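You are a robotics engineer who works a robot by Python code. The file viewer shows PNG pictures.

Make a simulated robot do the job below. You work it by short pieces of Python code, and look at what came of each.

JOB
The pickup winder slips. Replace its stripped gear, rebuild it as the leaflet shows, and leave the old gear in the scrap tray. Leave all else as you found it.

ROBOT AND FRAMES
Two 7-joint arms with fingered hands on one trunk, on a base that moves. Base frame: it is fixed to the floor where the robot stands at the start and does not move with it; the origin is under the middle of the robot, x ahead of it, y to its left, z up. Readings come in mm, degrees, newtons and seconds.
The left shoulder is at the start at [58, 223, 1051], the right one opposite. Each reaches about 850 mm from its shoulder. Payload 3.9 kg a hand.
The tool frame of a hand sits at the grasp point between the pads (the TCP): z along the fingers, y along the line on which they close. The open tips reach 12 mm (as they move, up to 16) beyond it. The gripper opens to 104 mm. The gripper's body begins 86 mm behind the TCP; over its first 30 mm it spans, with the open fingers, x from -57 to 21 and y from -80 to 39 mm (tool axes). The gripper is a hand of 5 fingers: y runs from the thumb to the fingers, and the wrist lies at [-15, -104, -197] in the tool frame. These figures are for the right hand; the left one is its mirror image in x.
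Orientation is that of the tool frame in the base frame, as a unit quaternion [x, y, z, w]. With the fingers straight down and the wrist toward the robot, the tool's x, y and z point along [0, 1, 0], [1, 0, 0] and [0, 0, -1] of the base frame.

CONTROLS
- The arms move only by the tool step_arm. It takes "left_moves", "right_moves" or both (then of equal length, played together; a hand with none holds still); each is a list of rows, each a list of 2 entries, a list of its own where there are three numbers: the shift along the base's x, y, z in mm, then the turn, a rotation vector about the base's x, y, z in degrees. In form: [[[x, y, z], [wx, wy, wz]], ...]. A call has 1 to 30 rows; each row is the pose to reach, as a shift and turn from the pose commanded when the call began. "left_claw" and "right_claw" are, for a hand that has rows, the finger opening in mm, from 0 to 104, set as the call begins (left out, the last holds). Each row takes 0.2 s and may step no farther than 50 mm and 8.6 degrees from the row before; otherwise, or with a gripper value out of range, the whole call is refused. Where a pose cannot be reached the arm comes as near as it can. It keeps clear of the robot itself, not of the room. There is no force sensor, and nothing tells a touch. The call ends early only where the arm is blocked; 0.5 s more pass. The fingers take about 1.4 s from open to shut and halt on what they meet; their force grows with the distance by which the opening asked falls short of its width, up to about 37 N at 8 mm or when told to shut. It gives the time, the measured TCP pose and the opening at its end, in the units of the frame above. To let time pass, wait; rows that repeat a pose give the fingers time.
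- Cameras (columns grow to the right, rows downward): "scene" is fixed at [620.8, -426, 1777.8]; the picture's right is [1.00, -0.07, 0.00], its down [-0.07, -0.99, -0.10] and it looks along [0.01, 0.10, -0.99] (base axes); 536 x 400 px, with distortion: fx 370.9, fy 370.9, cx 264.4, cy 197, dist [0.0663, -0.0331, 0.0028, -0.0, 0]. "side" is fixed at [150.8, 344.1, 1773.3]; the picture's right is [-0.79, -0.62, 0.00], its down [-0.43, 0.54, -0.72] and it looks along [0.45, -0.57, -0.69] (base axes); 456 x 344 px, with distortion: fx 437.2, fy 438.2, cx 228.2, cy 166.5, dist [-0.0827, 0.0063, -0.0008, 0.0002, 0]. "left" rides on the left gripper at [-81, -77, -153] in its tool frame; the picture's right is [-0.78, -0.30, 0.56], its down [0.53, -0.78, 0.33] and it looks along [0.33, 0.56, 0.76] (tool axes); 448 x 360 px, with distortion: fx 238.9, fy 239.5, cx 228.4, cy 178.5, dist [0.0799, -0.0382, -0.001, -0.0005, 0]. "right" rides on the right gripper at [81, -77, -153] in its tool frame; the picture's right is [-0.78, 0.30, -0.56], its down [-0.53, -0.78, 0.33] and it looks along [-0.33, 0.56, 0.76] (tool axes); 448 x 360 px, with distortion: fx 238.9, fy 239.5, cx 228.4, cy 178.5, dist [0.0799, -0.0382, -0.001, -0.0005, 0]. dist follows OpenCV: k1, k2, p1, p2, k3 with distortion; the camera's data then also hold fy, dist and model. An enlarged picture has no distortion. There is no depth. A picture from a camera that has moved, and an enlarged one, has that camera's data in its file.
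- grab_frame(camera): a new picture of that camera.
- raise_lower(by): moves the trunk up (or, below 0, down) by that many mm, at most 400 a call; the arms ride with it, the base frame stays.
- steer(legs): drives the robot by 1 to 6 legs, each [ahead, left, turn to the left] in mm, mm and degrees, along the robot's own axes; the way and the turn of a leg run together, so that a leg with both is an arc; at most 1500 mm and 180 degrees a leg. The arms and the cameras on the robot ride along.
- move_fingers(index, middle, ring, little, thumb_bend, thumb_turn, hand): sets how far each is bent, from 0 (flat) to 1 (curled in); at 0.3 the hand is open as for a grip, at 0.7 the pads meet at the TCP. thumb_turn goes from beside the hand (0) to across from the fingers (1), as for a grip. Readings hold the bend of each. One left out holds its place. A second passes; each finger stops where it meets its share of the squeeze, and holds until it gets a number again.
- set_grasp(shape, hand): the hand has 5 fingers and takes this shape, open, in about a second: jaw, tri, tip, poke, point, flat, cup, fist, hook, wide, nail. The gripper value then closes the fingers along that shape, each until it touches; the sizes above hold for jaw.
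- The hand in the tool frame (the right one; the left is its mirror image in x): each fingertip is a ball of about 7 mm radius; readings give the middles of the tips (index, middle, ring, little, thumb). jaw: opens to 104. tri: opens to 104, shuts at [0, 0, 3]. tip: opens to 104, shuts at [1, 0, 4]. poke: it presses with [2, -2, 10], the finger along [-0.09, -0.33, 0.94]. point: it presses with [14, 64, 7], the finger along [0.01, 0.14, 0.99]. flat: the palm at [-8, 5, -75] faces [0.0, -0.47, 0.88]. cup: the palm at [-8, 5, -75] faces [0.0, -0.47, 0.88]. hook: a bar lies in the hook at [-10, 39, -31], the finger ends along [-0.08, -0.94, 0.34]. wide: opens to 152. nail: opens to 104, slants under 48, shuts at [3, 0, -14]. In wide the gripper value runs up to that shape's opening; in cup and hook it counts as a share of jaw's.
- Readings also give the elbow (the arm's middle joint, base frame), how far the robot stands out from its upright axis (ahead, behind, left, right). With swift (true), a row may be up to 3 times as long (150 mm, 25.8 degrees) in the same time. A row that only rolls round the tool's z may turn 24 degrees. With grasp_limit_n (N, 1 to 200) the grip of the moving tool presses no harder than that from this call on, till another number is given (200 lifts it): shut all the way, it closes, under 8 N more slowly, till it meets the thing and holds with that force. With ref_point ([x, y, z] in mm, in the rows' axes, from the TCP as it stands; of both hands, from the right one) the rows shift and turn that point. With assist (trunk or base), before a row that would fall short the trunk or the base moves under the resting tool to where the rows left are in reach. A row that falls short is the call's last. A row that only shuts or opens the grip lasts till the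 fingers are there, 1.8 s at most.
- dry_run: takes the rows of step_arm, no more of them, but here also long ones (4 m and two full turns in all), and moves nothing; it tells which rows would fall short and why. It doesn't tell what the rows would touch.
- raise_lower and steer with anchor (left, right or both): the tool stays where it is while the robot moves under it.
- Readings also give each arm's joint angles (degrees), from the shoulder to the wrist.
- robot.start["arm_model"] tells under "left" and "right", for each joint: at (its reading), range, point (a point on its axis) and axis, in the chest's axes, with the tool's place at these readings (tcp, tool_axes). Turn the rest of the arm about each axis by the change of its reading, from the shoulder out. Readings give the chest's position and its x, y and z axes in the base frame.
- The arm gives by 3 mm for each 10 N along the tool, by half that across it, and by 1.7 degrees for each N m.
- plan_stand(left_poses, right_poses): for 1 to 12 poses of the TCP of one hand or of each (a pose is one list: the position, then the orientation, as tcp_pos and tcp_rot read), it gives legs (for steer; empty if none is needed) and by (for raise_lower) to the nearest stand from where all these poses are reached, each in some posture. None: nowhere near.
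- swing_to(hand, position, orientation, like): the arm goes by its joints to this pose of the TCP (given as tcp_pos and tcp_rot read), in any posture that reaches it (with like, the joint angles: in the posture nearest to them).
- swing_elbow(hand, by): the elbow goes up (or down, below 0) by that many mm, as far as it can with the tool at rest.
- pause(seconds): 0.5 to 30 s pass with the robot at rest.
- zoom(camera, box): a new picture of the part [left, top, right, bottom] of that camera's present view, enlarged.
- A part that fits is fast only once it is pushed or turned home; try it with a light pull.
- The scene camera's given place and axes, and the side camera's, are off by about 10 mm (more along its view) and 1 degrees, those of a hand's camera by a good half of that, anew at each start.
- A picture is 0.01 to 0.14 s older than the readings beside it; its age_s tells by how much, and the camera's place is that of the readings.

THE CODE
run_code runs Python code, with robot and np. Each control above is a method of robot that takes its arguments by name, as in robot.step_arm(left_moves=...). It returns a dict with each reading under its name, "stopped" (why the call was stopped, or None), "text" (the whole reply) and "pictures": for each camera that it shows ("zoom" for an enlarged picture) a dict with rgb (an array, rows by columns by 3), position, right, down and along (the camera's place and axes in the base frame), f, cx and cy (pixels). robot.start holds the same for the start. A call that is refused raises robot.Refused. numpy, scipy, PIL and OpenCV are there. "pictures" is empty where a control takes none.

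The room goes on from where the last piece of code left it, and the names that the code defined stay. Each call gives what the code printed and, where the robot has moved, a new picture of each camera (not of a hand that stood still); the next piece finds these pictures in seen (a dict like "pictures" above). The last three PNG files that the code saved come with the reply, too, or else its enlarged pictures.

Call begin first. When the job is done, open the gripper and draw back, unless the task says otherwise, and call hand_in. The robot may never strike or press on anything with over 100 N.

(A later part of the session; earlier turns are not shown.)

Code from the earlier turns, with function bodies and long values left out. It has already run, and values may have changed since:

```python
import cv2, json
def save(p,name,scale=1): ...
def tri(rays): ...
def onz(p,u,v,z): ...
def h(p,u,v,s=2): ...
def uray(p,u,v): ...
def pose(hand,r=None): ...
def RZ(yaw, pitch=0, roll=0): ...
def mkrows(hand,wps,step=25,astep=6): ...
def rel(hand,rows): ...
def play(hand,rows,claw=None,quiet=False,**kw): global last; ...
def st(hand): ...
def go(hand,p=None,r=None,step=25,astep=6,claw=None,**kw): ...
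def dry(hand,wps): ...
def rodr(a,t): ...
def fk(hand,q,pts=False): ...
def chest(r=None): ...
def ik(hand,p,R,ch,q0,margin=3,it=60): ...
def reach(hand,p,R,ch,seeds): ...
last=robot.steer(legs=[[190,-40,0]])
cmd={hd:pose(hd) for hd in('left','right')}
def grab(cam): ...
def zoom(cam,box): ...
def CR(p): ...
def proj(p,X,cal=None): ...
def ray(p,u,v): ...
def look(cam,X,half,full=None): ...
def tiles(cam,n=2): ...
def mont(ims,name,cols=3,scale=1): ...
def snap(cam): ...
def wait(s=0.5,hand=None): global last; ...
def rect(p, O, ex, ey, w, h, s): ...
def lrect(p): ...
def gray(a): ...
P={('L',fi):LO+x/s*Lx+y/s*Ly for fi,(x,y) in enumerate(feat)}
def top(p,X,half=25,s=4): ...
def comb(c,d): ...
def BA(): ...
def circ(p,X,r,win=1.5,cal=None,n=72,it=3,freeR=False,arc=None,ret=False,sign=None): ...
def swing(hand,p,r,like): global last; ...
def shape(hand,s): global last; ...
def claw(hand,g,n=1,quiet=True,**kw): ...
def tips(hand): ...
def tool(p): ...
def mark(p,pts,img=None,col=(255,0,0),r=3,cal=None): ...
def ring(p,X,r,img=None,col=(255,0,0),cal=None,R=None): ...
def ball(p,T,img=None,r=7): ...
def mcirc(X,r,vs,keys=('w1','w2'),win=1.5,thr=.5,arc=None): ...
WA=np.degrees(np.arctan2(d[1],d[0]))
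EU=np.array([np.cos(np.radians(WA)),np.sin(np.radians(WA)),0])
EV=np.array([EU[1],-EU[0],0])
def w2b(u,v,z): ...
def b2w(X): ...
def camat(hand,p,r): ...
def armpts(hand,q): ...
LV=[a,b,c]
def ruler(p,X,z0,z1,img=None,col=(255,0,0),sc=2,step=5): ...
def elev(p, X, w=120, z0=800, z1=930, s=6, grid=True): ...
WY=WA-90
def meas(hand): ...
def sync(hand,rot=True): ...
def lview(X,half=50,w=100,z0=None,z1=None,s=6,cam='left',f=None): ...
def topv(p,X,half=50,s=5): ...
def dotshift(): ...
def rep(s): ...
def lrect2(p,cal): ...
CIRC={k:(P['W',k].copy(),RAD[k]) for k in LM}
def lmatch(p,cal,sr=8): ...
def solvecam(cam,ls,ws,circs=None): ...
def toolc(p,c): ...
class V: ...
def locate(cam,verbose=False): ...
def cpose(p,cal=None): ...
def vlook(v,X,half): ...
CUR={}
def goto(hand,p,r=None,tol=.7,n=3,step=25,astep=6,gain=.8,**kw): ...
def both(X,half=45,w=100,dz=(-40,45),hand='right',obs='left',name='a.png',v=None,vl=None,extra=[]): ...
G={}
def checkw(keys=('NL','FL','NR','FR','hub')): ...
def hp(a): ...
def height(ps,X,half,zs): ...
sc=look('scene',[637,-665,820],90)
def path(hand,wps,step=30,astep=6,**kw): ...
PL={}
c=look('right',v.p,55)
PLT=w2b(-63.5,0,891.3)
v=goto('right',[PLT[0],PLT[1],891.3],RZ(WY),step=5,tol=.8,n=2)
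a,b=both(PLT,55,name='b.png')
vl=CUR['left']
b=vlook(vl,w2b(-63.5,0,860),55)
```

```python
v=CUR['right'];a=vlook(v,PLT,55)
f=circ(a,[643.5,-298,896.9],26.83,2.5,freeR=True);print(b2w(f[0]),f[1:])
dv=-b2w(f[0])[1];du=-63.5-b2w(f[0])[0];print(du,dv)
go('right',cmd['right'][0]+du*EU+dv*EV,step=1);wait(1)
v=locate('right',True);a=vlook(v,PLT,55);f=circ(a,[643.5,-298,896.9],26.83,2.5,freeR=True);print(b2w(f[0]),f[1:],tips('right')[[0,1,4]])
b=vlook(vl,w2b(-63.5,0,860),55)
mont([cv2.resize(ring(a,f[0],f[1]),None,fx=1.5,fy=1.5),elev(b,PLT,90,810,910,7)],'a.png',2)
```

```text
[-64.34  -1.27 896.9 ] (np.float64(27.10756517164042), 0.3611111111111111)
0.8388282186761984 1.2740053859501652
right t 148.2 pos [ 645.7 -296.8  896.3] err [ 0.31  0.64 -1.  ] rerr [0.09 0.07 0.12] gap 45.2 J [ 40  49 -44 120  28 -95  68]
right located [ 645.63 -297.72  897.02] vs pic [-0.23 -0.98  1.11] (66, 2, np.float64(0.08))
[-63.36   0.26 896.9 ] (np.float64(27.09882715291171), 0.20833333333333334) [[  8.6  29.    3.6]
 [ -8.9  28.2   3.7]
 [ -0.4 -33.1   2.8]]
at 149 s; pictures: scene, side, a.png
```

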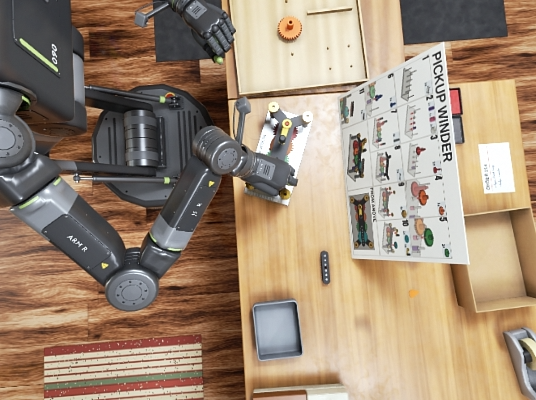

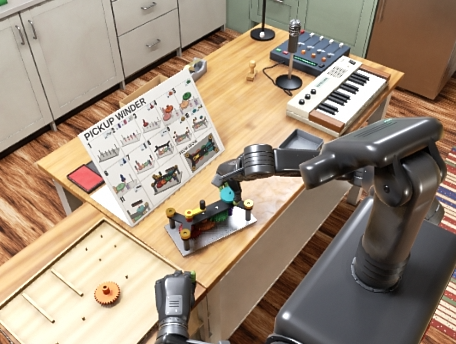

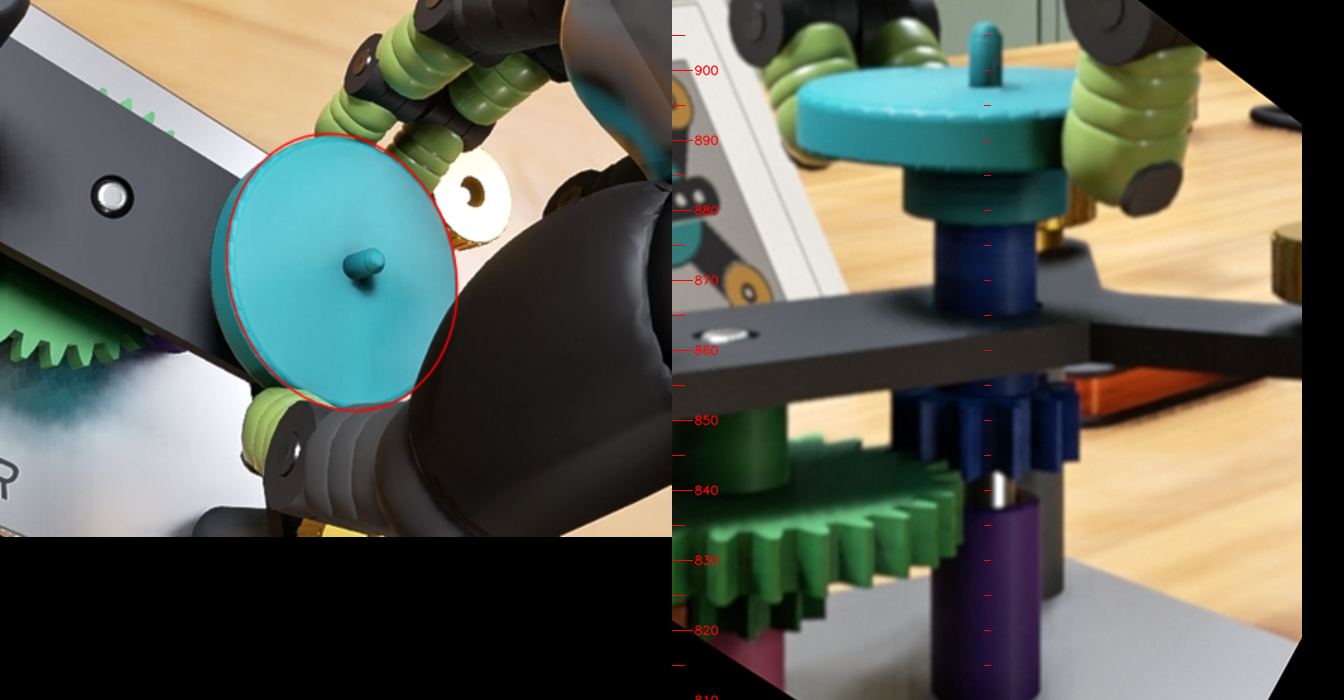

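```python
ims=[]
claw('right',0,3,grasp_limit_n=18)
for i in range(4):
    go('right',cmd['right'][0]+[0,0,3.5],step=1.5);b=vlook(vl,w2b(-63.5,0,865),60);ims.append(elev(b,PLT,70,810,925,5))
mont(ims,'a.png',4);checkw()
```

```text
right t 150.8 pos [ 645.8 -296.4  900.5] err [ 0.41  1.04 -0.3 ] rerr [-0.04  0.25  0.12] gap 42.5 J [ 40  48 -44 120  28 -95  67]
right t 151.5 pos [ 646.  -296.6  901.4] err [ 0.61  0.84 -2.9 ] rerr [-0.04  0.25  0.12] gap 42.5 J [ 40  48 -43 121  28 -96  67]
right t 152.4 pos [ 645.5 -297.5  902.4] err [ 0.11 -0.06 -5.4 ] rerr [0.06 0.32 0.12] gap 41.9 J [ 40  49 -43 121  29 -96  67]
right t 153.4 pos [ 644.4 -296.4  909.2] err [-0.99  1.04 -2.1 ] rerr [0.03 0.16 0.18] gap 41.9 J [ 41  49 -43 121  29 -96  67]
NL (array([-0.04,  0.  ,  0.  ]), np.float64(12.6), 0.875)
FL (array([0.02, 0.02, 0.  ]), np.float64(12.61), 0.9722222222222222)
NR (array([ 0.4 , -0.06,  0.  ]), np.float64(13.18), 0.3194444444444444)
FR (array([ 0.09, -0.29,  0.  ]), np.float64(13.04), 0.5555555555555556)
hub (array([-0.  , -0.09,  0.  ]), np.float64(5.34), 1.0)
at 153 s; pictures: scene, right, side, a.png
```

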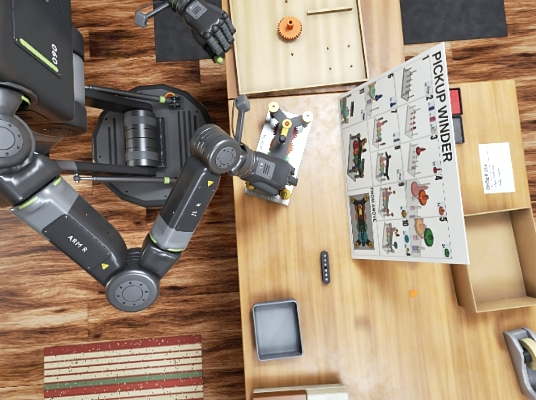

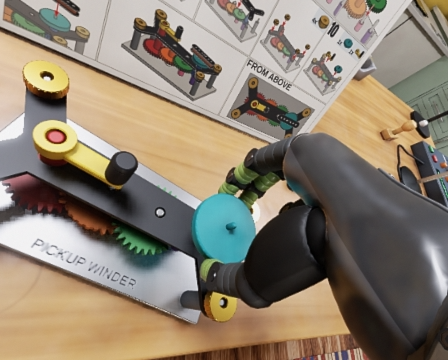

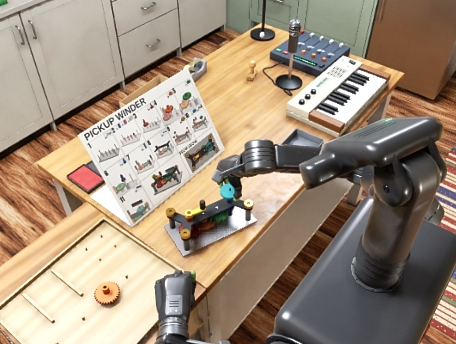

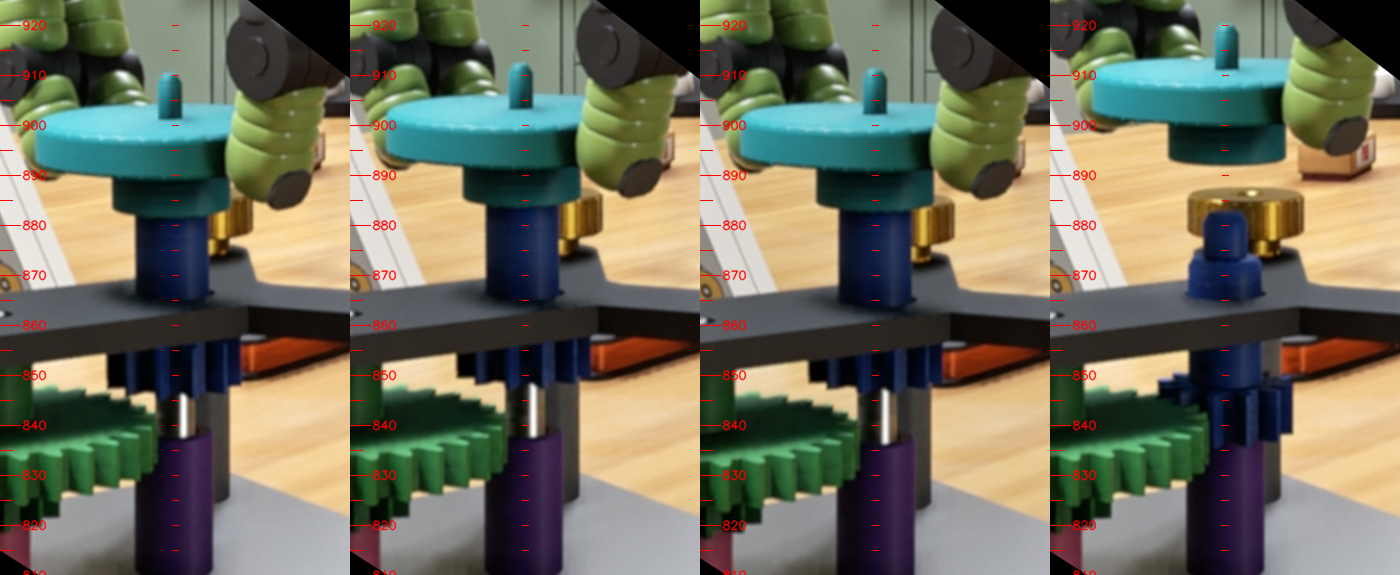

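```python
v=locate('right',True);vl=locate('left',True);b=vlook(vl,w2b(-63.5,0,890),50);e1=elev(b,PLT,80,860,930,8)
print(tips('right')[[0,1,4]])
claw('right',0,2,grasp_limit_n=10)
path('right',[(cmd['right'][0]+[0,0,30],None),([745,-430,930],RZ(0)),([745,-430,845],None)])
v=goto('right',[745,-430,832],RZ(0),tol=1.5,n=0,step=8)
b=vlook(vl,[745,-430,825],60)
mont([e1,elev(b,[745,-430,825],90,790,860,8)],'a.png',2)
```

```text
right located [ 644.9  -298.21  911.36] vs pic [ 0.69 -1.95  0.03] (79, 2, np.float64(0.06))
left located [561.54 -19.06 899.98] vs pic [ 0.04 -0.53  0.42] (101, 0, np.float64(0.08))
[[  9.9  28.8   4.7]
 [ -9.3  27.4   4.4]
 [ -0.4 -31.9   3.4]]
right t 156.8 pos [ 746.2 -428.6  843.7] err [ 1.2  1.4 -1.3] rerr [0.   0.   0.16] gap 44.2 J [ 40  53 -38  85  49 -58  20]
right at [ 744.7  -429.97  832.1 ] e [-0.3   0.03  0.1 ] er [0.01 0.21 0.07] it 0 (29, 0, np.float64(0.12)) J [ 39  52 -38  84  49 -57  20]
at 158 s; pictures: scene, right, side, a.png
```

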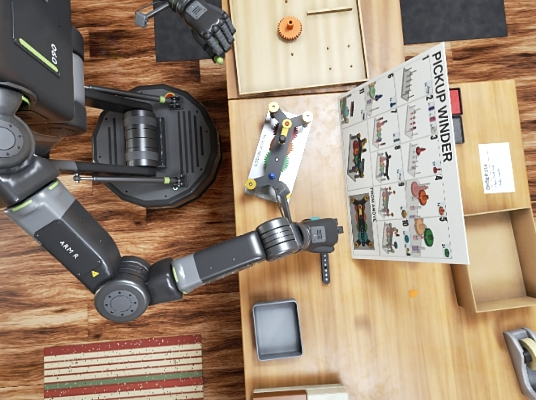

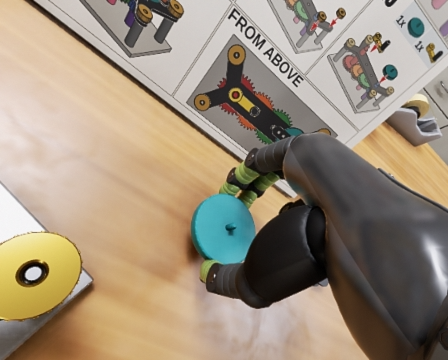

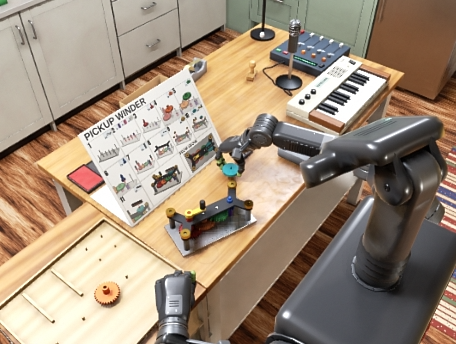

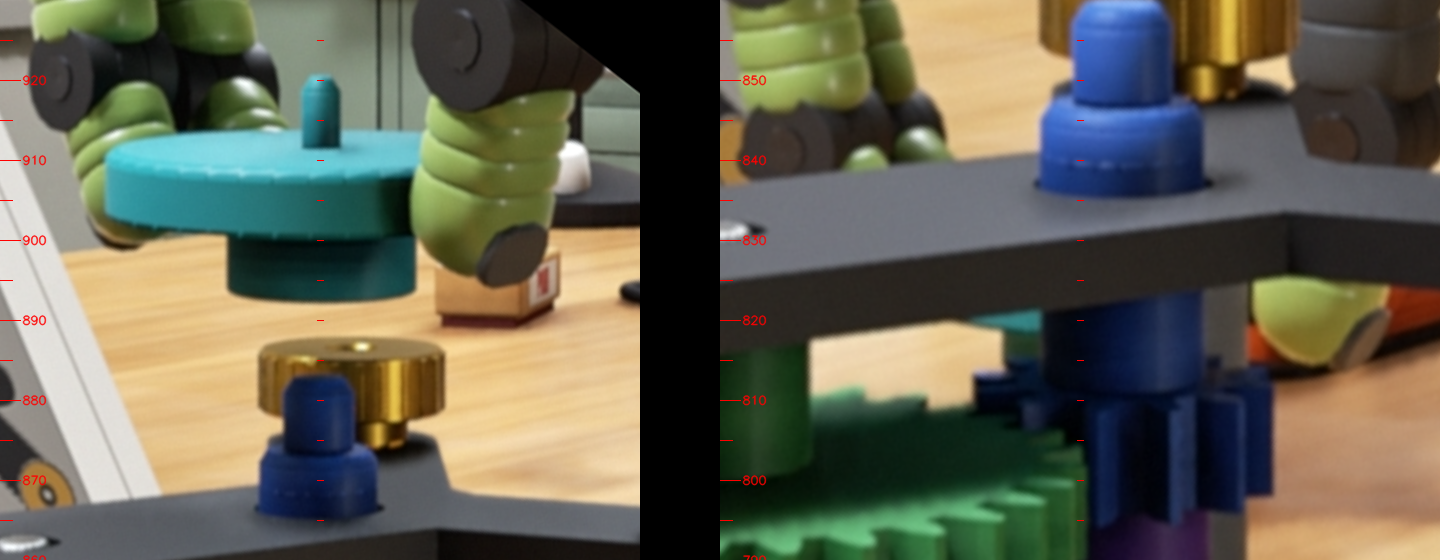

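```python
go('right',cmd['right'][0]+[0,0,-10.2],step=3);wait(.5);v=locate('right',True);PL['plat']=(v.p.copy(),v.r)
a=vlook(v,v.p,55)
claw('right',68,4);b=look('right',v.p,55)
go('right',cmd['right'][0]+[0,0,30],step=8);c=look('right',v.p,55)
mont([a,b,c],'b.png',3)
HUB=P['W','hub'].copy()
print(dry('right',[([745,-430,970],None),([HUB[0],HUB[1],970],RZ(WY)),([HUB[0],HUB[1],890],RZ(WY))]))
for y in(WY,0,20,45,WA):
    print(y,ik('right',HUB,RZ(y),chest(),[50,35,-50,110,35,-100,60]))
```

```text
right t 159.6 pos [ 744.7 -428.5  820.4] err [-0.3  1.5 -1.4] rerr [0.   0.   0.16] gap 44.5 J [ 39  52 -38  83  48 -56  20]
right located [ 744.77 -428.88  822.45] vs pic [-0.39  0.58 -0.6 ] (25, 0, np.float64(0.09))
right t 163.3 pos [ 744.8 -428.   852. ] err [-0.2  2.   0.2] rerr [0.   0.   0.08] gap 70.6 J [ 41  53 -37  85  49 -60  20]
every row is in reach
right fingertips at the last pose, as now bent (base frame): [[730.0, -185.0, 883.0], [724.0, -201.0, 884.0], [673.0, -200.0, 943.0], [668.0, -211.0, 950.0], [648.0, -164.0, 885.0]]
-20.638419327676573 (array([  50.38,   28.2 ,  -54.86,  107.13,   20.15, -101.25,   71.83]), np.float64(0.1259954809224405))
0 (array([ 49.21,  34.26, -53.08, 109.32,  28.64, -87.31,  54.11]), np.float64(0.04383872273386012))
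20 (array([ 49.44,  38.89, -51.91, 107.74,  41.14, -74.92,  33.48]), np.float64(0.009802494211127622))
45 (array([ 52.15,  41.55, -52.34, 101.02,  62.05, -65.99,   1.64]), np.float64(0.15033445426622147))
69.36158067232343 (array([ 55.84,  39.49, -52.95,  90.57,  81.52, -69.18, -31.72]), np.float64(0.036898456760287246))
at 163 s; pictures: scene, right, side, b.png
```

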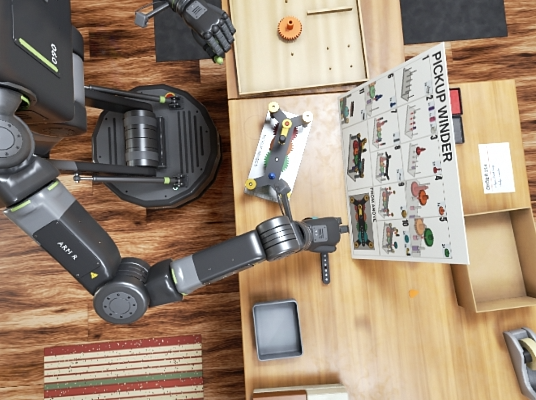

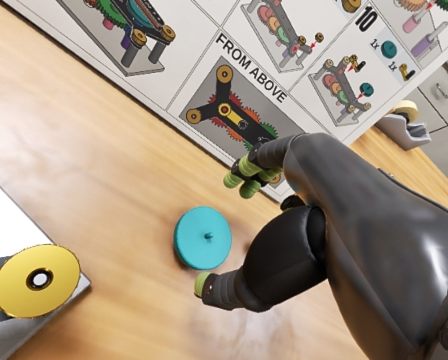

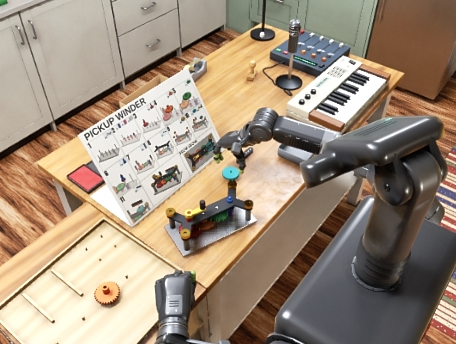

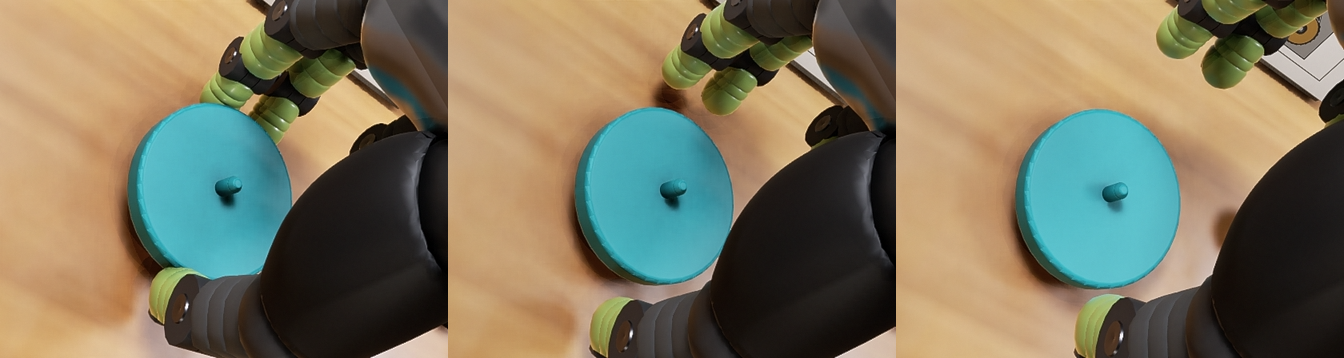

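```python
go('right',[745,-430,965],claw=40)
go('right',[HUB[0],HUB[1],955],RZ(WY))
v=goto('right',[HUB[0],HUB[1],912],RZ(WY),step=10,tol=1,n=1)
v=goto('right',[HUB[0],HUB[1],892.5],RZ(WY),step=5,tol=.8,n=2)
CIRC.pop('hub')
claw('right',0,6,grasp_limit_n=15);print(last['right_finger_gap'],tips('right')[[0,1,4]])
a,b=both(HUB,50,dz=(-80,30));G['crank']=(CUR['right'].p.copy(),CUR['right'].r);print(G['crank'][0])
f=circ(a,HUB,5.3,2,freeR=True);print(b2w(f[0]),f[1:])
```

```text
right t 164.7 pos [ 742.9 -428.   964.8] err [-2.1  2.  -0.2] rerr [-0.08  0.08  0.16] gap 40.0 J [ 52  56 -36  92  55 -74  21]
right t 168.1 pos [ 686.7 -179.3  952.2] err [-1.74  0.19 -2.8 ] rerr [ 0.22 -0.12 -0.04] gap 39.4 J [  56   28  -52  110   25 -109   71]
right at [ 688.11 -179.17  911.83] e [-0.33  0.33 -0.17] er [ 0.28 -0.05 -0.09] it 1 (115, 2, np.float64(0.06)) J [  52   28  -54  109   21 -104   72]
right at [ 689.48 -179.56  892.85] e [ 1.04 -0.07  0.35] er [ 0.02  0.25 -0.09] it 2 (106, 2, np.float64(0.05)) J [  50   28  -55  107   20 -102   72]
15.2 [[  8.6  14.2   2.5]
 [ -9.5  11.7   2.7]
 [  0.1 -16.2   2.3]]
[ 689.36 -179.54  892.62]
[ 63.45   0.11 894.49] (np.float64(5.3856621593124885), 1.0)
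at 178 s; pictures: scene, right, side, a.png
```

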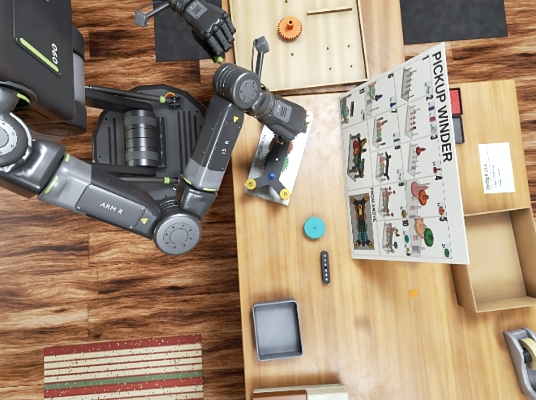

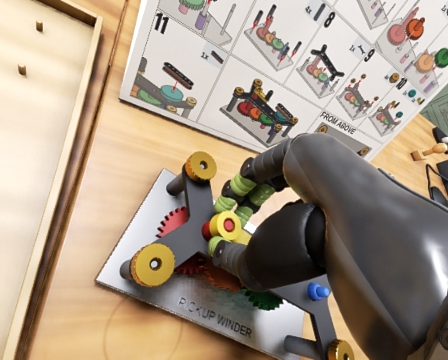

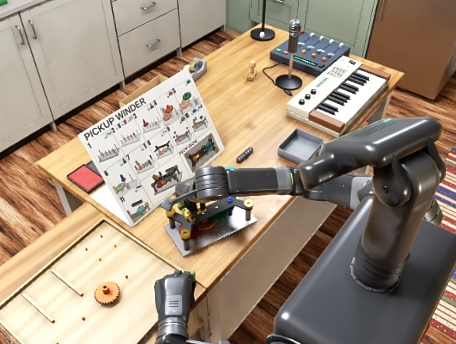

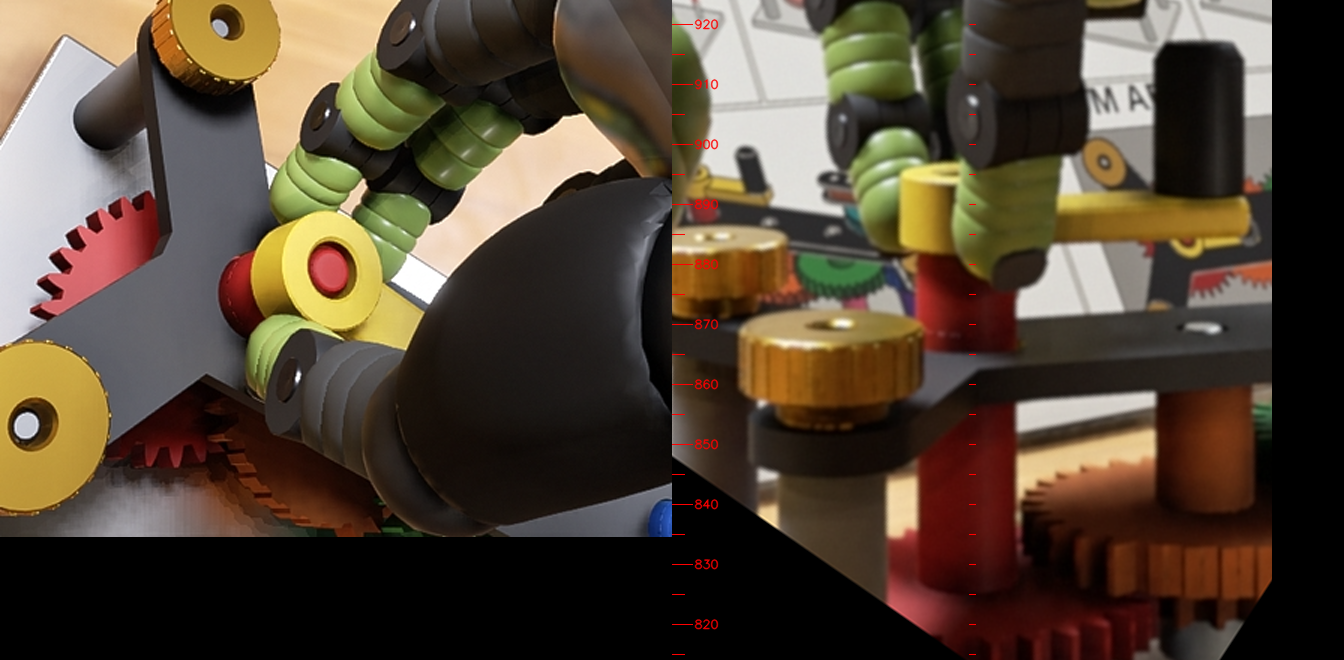

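```python
vl=CUR['left'];ims=[]
for i in range(4):
    go('right',cmd['right'][0]+[0,0,3.5],step=1.5);b=vlook(vl,w2b(55,0,860),65);ims.append(elev(b,HUB,80,810,925,5))
mont(ims,'a.png',4);print(tips('right')[[0,1,4]])
```

```text
right t 179.2 pos [ 689.5 -179.3  892.6] err [ 1.06  0.19 -3.4 ] rerr [ 0.03  0.16 -0.14] gap 14.3 J [  50   28  -55  108   20 -102   72]
right t 180.1 pos [ 688.3 -180.   895.9] err [-0.14 -0.51 -3.6 ] rerr [ 0.03  0.16 -0.14] gap 14.0 J [  51   28  -54  108   20 -102   72]
right t 181.4 pos [ 688.7 -178.1  900.3] err [ 0.26  1.39 -2.7 ] rerr [-0.    0.   -0.14] gap 13.1 J [  51   28  -54  108   21 -103   72]
right t 182.2 pos [ 688.3 -179.2  904.4] err [-0.14  0.29 -2.1 ] rerr [-0.    0.   -0.14] gap 13.1 J [  51   28  -54  108   21 -103   71]
[[  8.4  14.    3.6]
 [-10.1  10.6   3.3]
 [  0.  -13.6   1.9]]
at 182 s; pictures: scene, right, side, a.png
```

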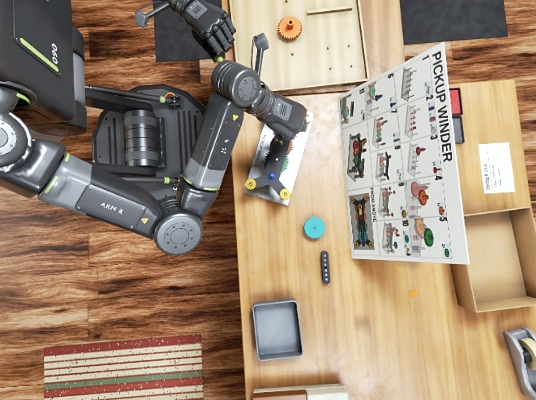

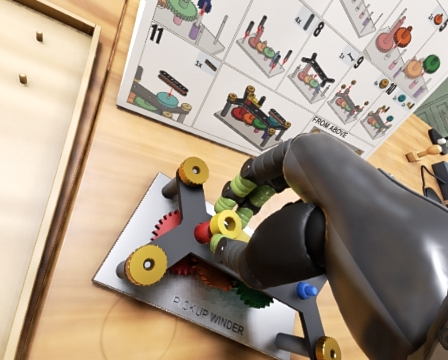

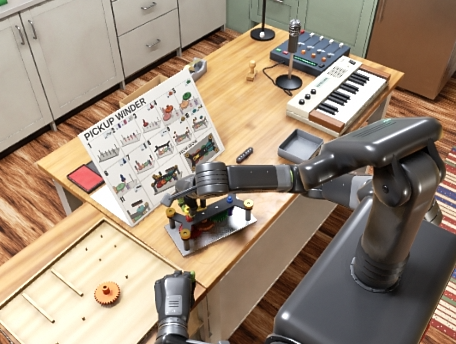

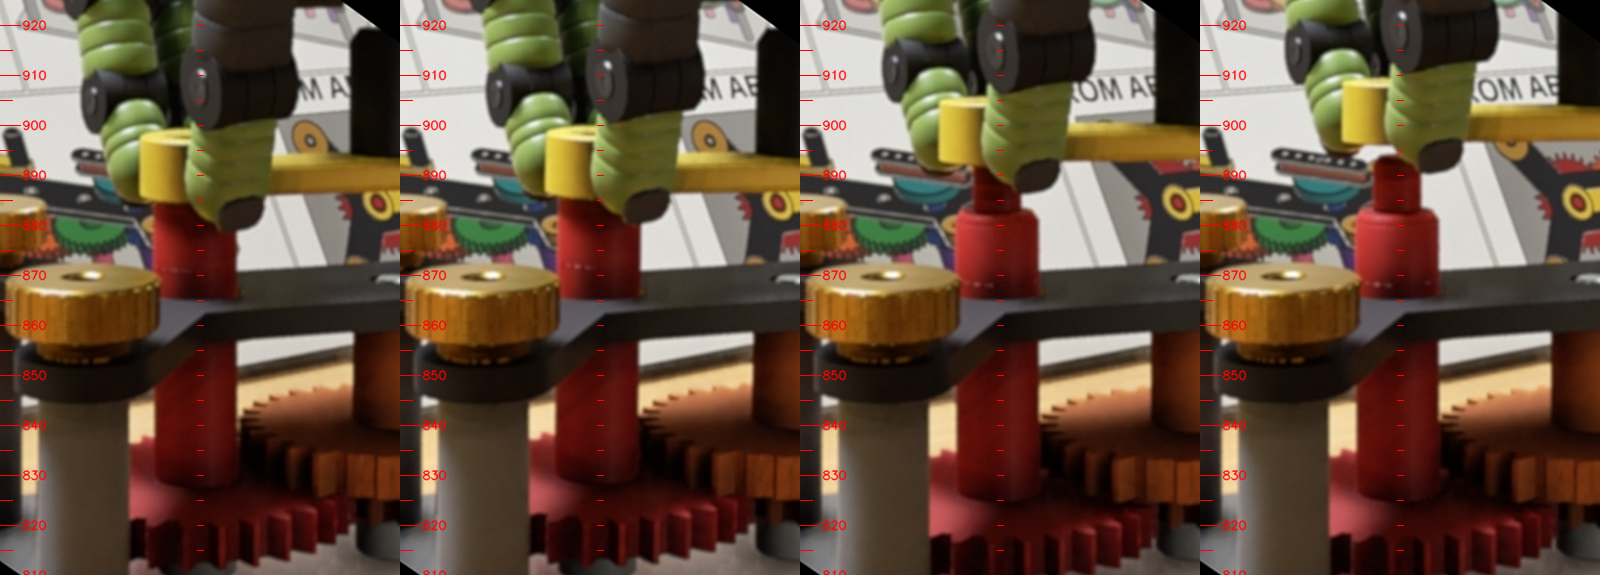

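```python
claw('right',0,1,grasp_limit_n=8)
go('right',cmd['right'][0]+[0,0,12],step=4);v=locate('right',True);b=vlook(vl,w2b(45,0,912),55);e1=elev(b,HUB,110,880,945,7)
path('right',[(cmd['right'][0]+[0,0,40],None),([675,-400,950],RZ(0)),([675,-500,930],RZ(0)),([675,-500,840],None)])
v=goto('right',[675,-500,826],RZ(0),tol=1.5,n=0,step=8);print(tips('right')[[0,1,4]])
go('right',cmd['right'][0]+[0,0,816.5-v.p[2]],step=3);wait(.5);v=locate('right',True);PL['crank']=(v.p.copy(),v.r)
a=vlook(v,v.p,55)
claw('right',36,4);b=look('right',v.p,55)
go('right',cmd['right'][0]+[0,0,40],step=8);c=look('right',v.p,55)
mont([e1],'a.png');mont([a,b,c],'b.png',3)
```

```text
right t 183.8 pos [ 688.8 -177.6  916.7] err [ 0.36  1.89 -1.8 ] rerr [ 0.16 -0.03 -0.14] gap 12.5 J [  52   28  -53  109   22 -105   71]
right located [ 688.83 -179.09  918.9 ] vs pic [-0.95 -0.96  1.27] (117, 1, np.float64(0.06))
right t 188.3 pos [ 676.1 -498.4  837.8] err [ 1.1  1.6 -2.2] rerr [-0.08  0.08  0.16] gap 12.2 J [ 27  69 -34  92  60 -48  18]
right at [ 674.55 -499.12  825.25] e [-0.45  0.88 -0.75] er [-0.13  0.14  0.1 ] it 0 (10, 0, np.float64(0.08)) J [ 27  68 -36  91  59 -46  18]
[[  9.3  13.5   3.8]
 [ -8.5  10.6   2.9]
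 [  0.9 -14.3   2. ]]
right t 190.7 pos [ 675.2 -499.9  816.2] err [ 0.2   0.1  -1.05] rerr [-0.08  0.08  0.16] gap 13.4 J [ 27  68 -36  90  59 -45  18]
right located [ 675.56 -498.72  817.21] vs pic [-0.73 -0.58  0.66] (8, 0, np.float64(0.16))
right t 194.6 pos [ 674.7 -500.3  855.8] err [-0.3  -0.3  -1.45] rerr [0.   0.   0.16] gap 36.7 J [ 29  71 -35  93  61 -50  18]
at 195 s; pictures: scene, right, side, a.png, b.png
```

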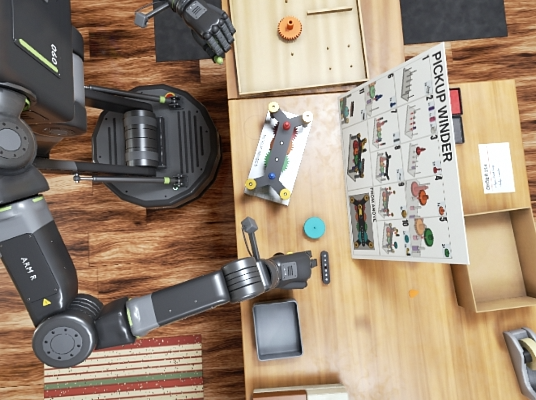

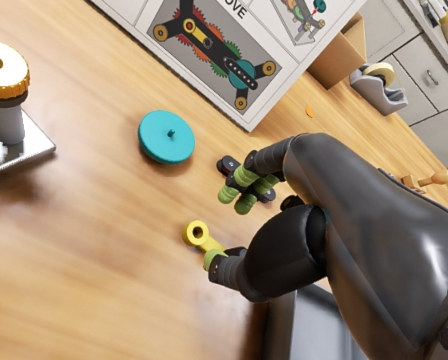

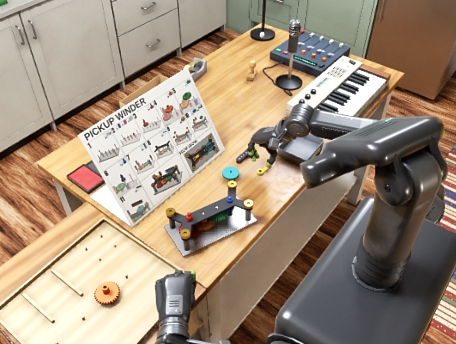

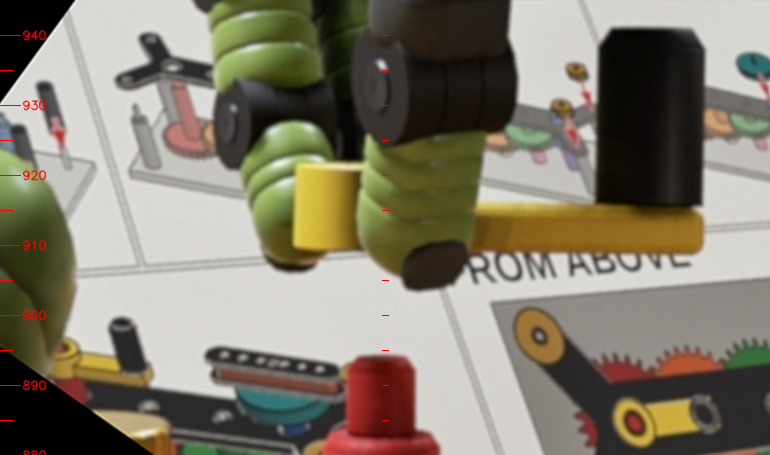

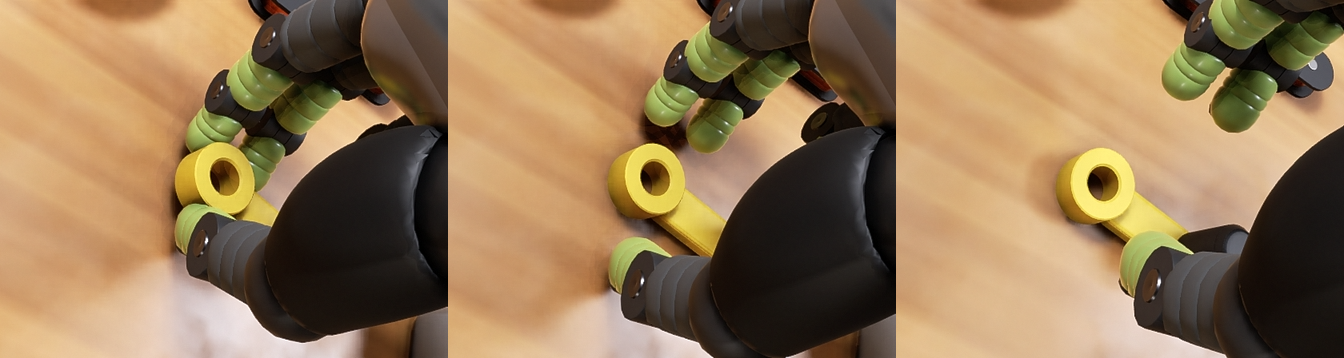

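```python
go('right',[675,-500,950])
NUT={k:P['W',k].copy() for k in('NL','FL','NR','FR')}
for k,X in NUT.items():
    wps=[([X[0],X[1],950],RZ(0)),([X[0],X[1],881],RZ(0))]
    for sgn in(1,-1):
        w=wps+[([X[0],X[1],881],RZ(sgn*a)) for a in range(10,141,10)]
        t=dry('right',w);print(k,sgn,t.split('\n')[0][:260])
```

```text
right t 196.0 pos [ 675.8 -499.3  948.8] err [ 0.8  0.7 -1.2] rerr [-0.08  0.08  0.16] gap 36.7 J [ 37  74 -31  98  67 -62  18]
NL 1 every row is in reach
NL -1 right hand would fall short: row 16 (row 16: joint 3, 7 at its end (1 is at the shoulder); short by 2.0 mm and 11.0 degrees; another posture of the arm reaches the last pose; with assist the robot looks for a place from which the rows are in reach)
FL 1 every row is in reach
FL -1 right hand would fall short: row 16 (row 16: joint 6 at its end (1 is at the shoulder); short by 3.0 mm and 7.0 degrees; the last pose is in reach with the trunk moved by -50.0 mm; with assist the robot looks for a place from which the rows are in reach)
NR 1 every row is in reach
NR -1 right hand would fall short: row 14, 15, 16 (row 14: joint 6, 7 at its end (1 is at the shoulder); short by 2.0 mm and 9.0 degrees; another posture of the arm reaches the last pose; with assist the robot looks for a place from which the rows are in reach)
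FR 1 every row is in reach
FR -1 every row is in reach
at 196 s; pictures: scene, right, side
```

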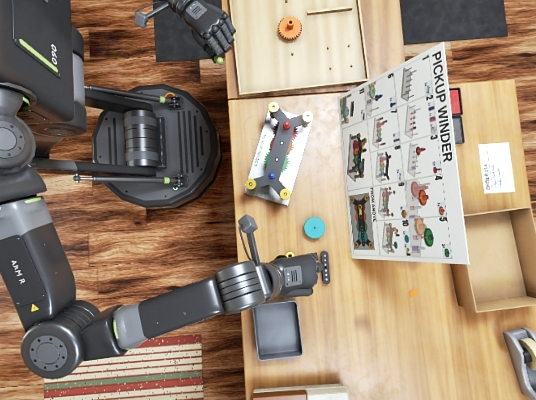

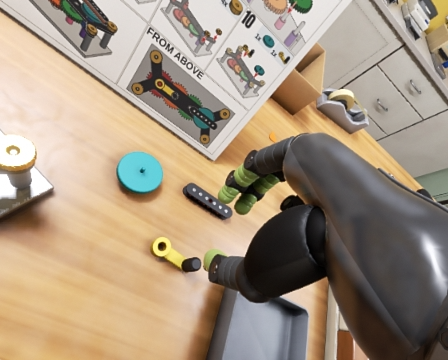

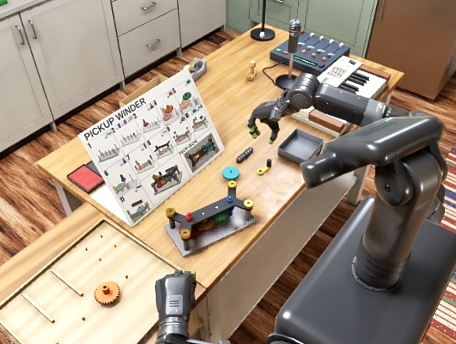

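```python
X=NUT['NR'];claw('right',40)
go('right',[X[0],X[1],930],RZ(-20))
v=goto('right',[X[0],X[1],897],RZ(-20),step=10,tol=1,n=1)
v=goto('right',[X[0],X[1],880.5],RZ(-20),step=5,tol=.7,n=2)
CIRC.pop('NR')
claw('right',0,6,grasp_limit_n=12);print(last['right_finger_gap'],tips('right')[[0,1,4]])
a,b=both(X,45,dz=(-40,30));print(CUR['right'].p);vl=CUR['left']
f=circ(a,X,12.62,2,freeR=True);print(f[0]-X,f[1:])
go('right',cmd['right'][0]+[0,0,3],step=1.5);a,b=both(X,45,dz=(-40,30),name='b.png');print(CUR['right'].p)
```

```text
right t 198.9 pos [ 592.1 -312.3  928.6] err [ 0.36  2.5  -1.4 ] rerr [-0.38 -0.26  0.21] gap 39.7 J [ 38  58 -41 133  34 -98  72]
right at [ 592.77 -314.78  896.51] e [ 1.03  0.02 -0.49] er [0.28 0.41 0.21] it 1 (52, 1, np.float64(0.06)) J [ 34  58 -42 131  30 -92  72]
right at [ 591.56 -314.78  880.73] e [-0.18  0.02  0.23] er [-0.2   0.03 -0.33] it 1 (36, 0, np.float64(0.04)) J [ 32  58 -44 130  27 -91  73]
6.2 [[ 9.8 12.6  6.2]
 [-8.9  4.3  0.7]
 [-5.8 -5.8  0.1]]
[ 591.09 -320.66  882.8 ]
[0.54 0.45 0.  ] (np.float64(12.416590168976722), 0.3611111111111111)
right t 207.8 pos [ 591.1 -319.1  880.2] err [-0.64 -4.3  -3.3 ] rerr [-0.68  0.37 -0.52] gap 5.2 J [ 32  58 -43 130  27 -92  73]
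[ 590.93 -320.67  882.99]
at 208 s; pictures: scene, right, side, a.png, b.png
```

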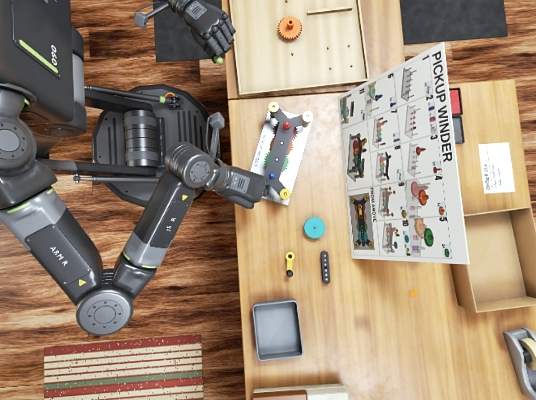

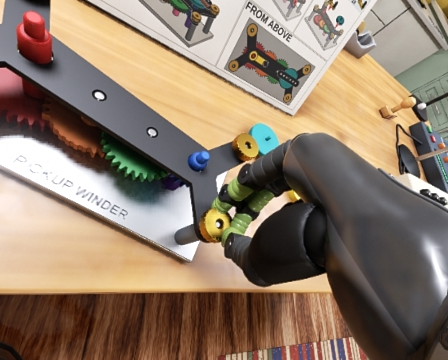

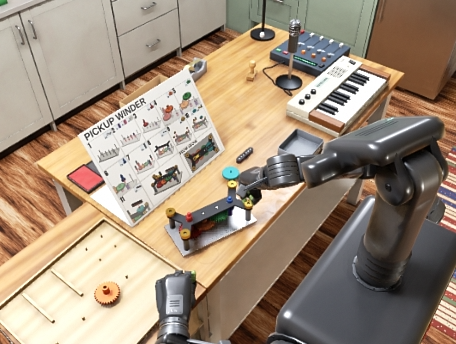

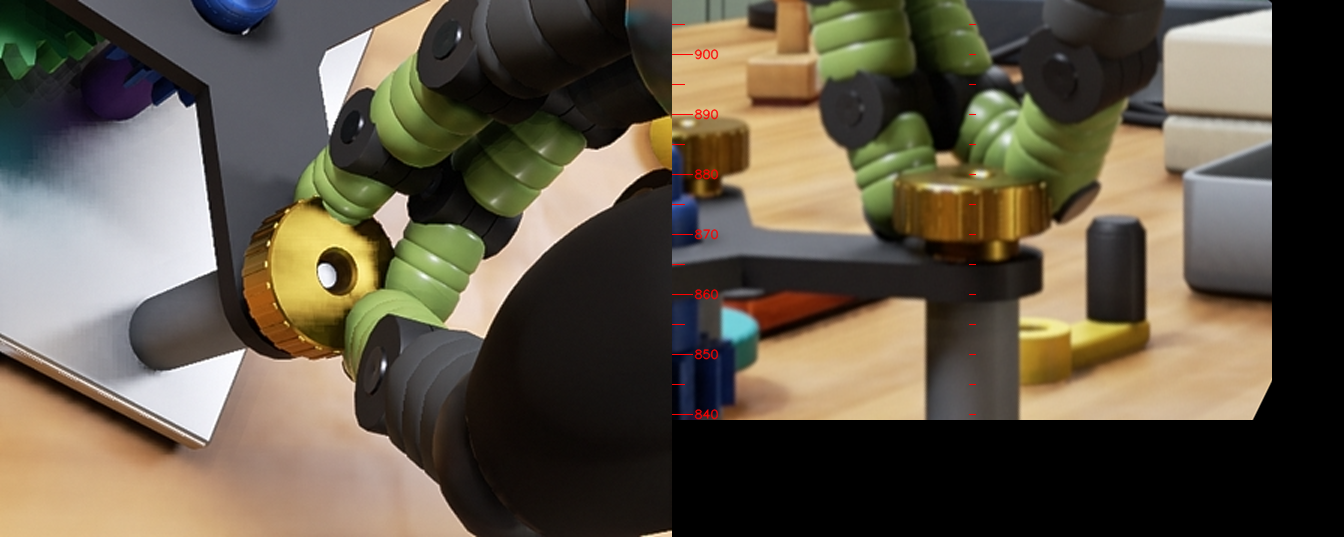

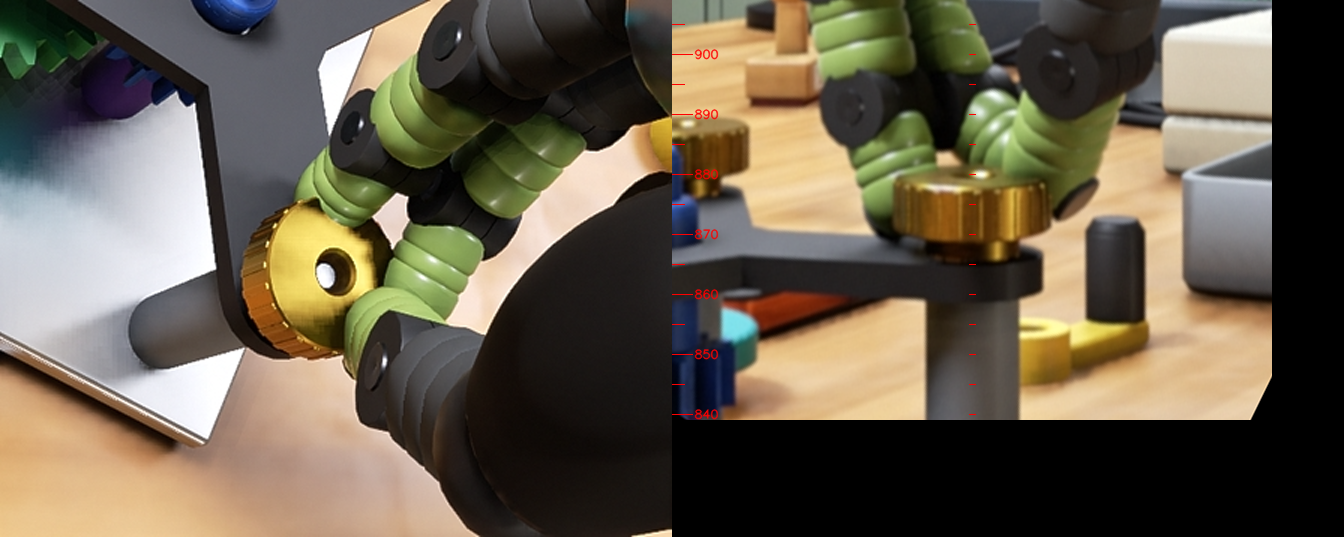

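```python
claw('right',40,4);go('right',cmd['right'][0]+[0,0,-2],step=2);wait(.5);v=locate('right',True)
checkw(('NL','FL','FR'))
v=goto('right',[X[0],X[1],879.6],RZ(-20),step=5,tol=.7,n=2)
print(tips('right')[[0,1,4]])
a,b=both(X,45,dz=(-40,30),v=v)
for g in(30,26,23,21):
    claw('right',g,2,grasp_limit_n=5);print(g,last['right_finger_gap'],tips('right')[[0,1,4]].tolist(),last['right_tcp_pos'])
a,b=both(X,45,dz=(-40,30),name='b.png');print(CUR['right'].p)
```

```text
right t 210.4 pos [ 591.3 -315.1  879.1] err [-0.44 -0.3  -2.4 ] rerr [-0.16  0.03 -0.36] gap 42.3 J [ 32  58 -43 130  27 -91  73]
right located [ 592.48 -315.06  881.4 ] vs pic [-0.24 -0.53  0.42] (36, 0, np.float64(0.05))
NL (array([0.05, 0.17, 0.  ]), np.float64(12.59), 0.9583333333333334)
FL (array([0.17, 0.11, 0.  ]), np.float64(12.59), 0.9444444444444444)
FR (array([ 0.29, -0.03,  0.  ]), np.float64(12.75), 0.75)
right at [ 591.57 -314.68  880.26] e [-0.17  0.13  0.66] er [ 0.33 -0.14  0.15] it 2 (37, 0, np.float64(0.05)) J [ 31  58 -43 130  27 -90  73]
[[  7.8  25.8   3.5]
 [ -8.   27.4   2.9]
 [  0.7 -27.7   2.6]]
30 29.6 [[8.4, 22.5, 3.6], [-7.6, 21.8, 4.1], [0.1, -22.1, 3.6]] [591.8, -313.7, 878.6]
26 28.1 [[8.3, 19.9, 4.2], [-8.0, 20.3, 3.9], [0.4, -20.0, 3.5]] [592.0, -313.9, 878.7]
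23 23.0 [[9.4, 16.7, 3.1], [-8.7, 16.0, 3.6], [1.1, -14.8, 2.5]] [589.8, -314.8, 878.6]
21 19.4 [[9.2, 16.7, 3.7], [-9.1, 15.8, 4.3], [0.8, -15.8, 3.2]] [589.6, -314.5, 879.3]
[ 591.33 -314.73  880.54]
at 218 s; pictures: scene, right, side, a.png, b.png
```

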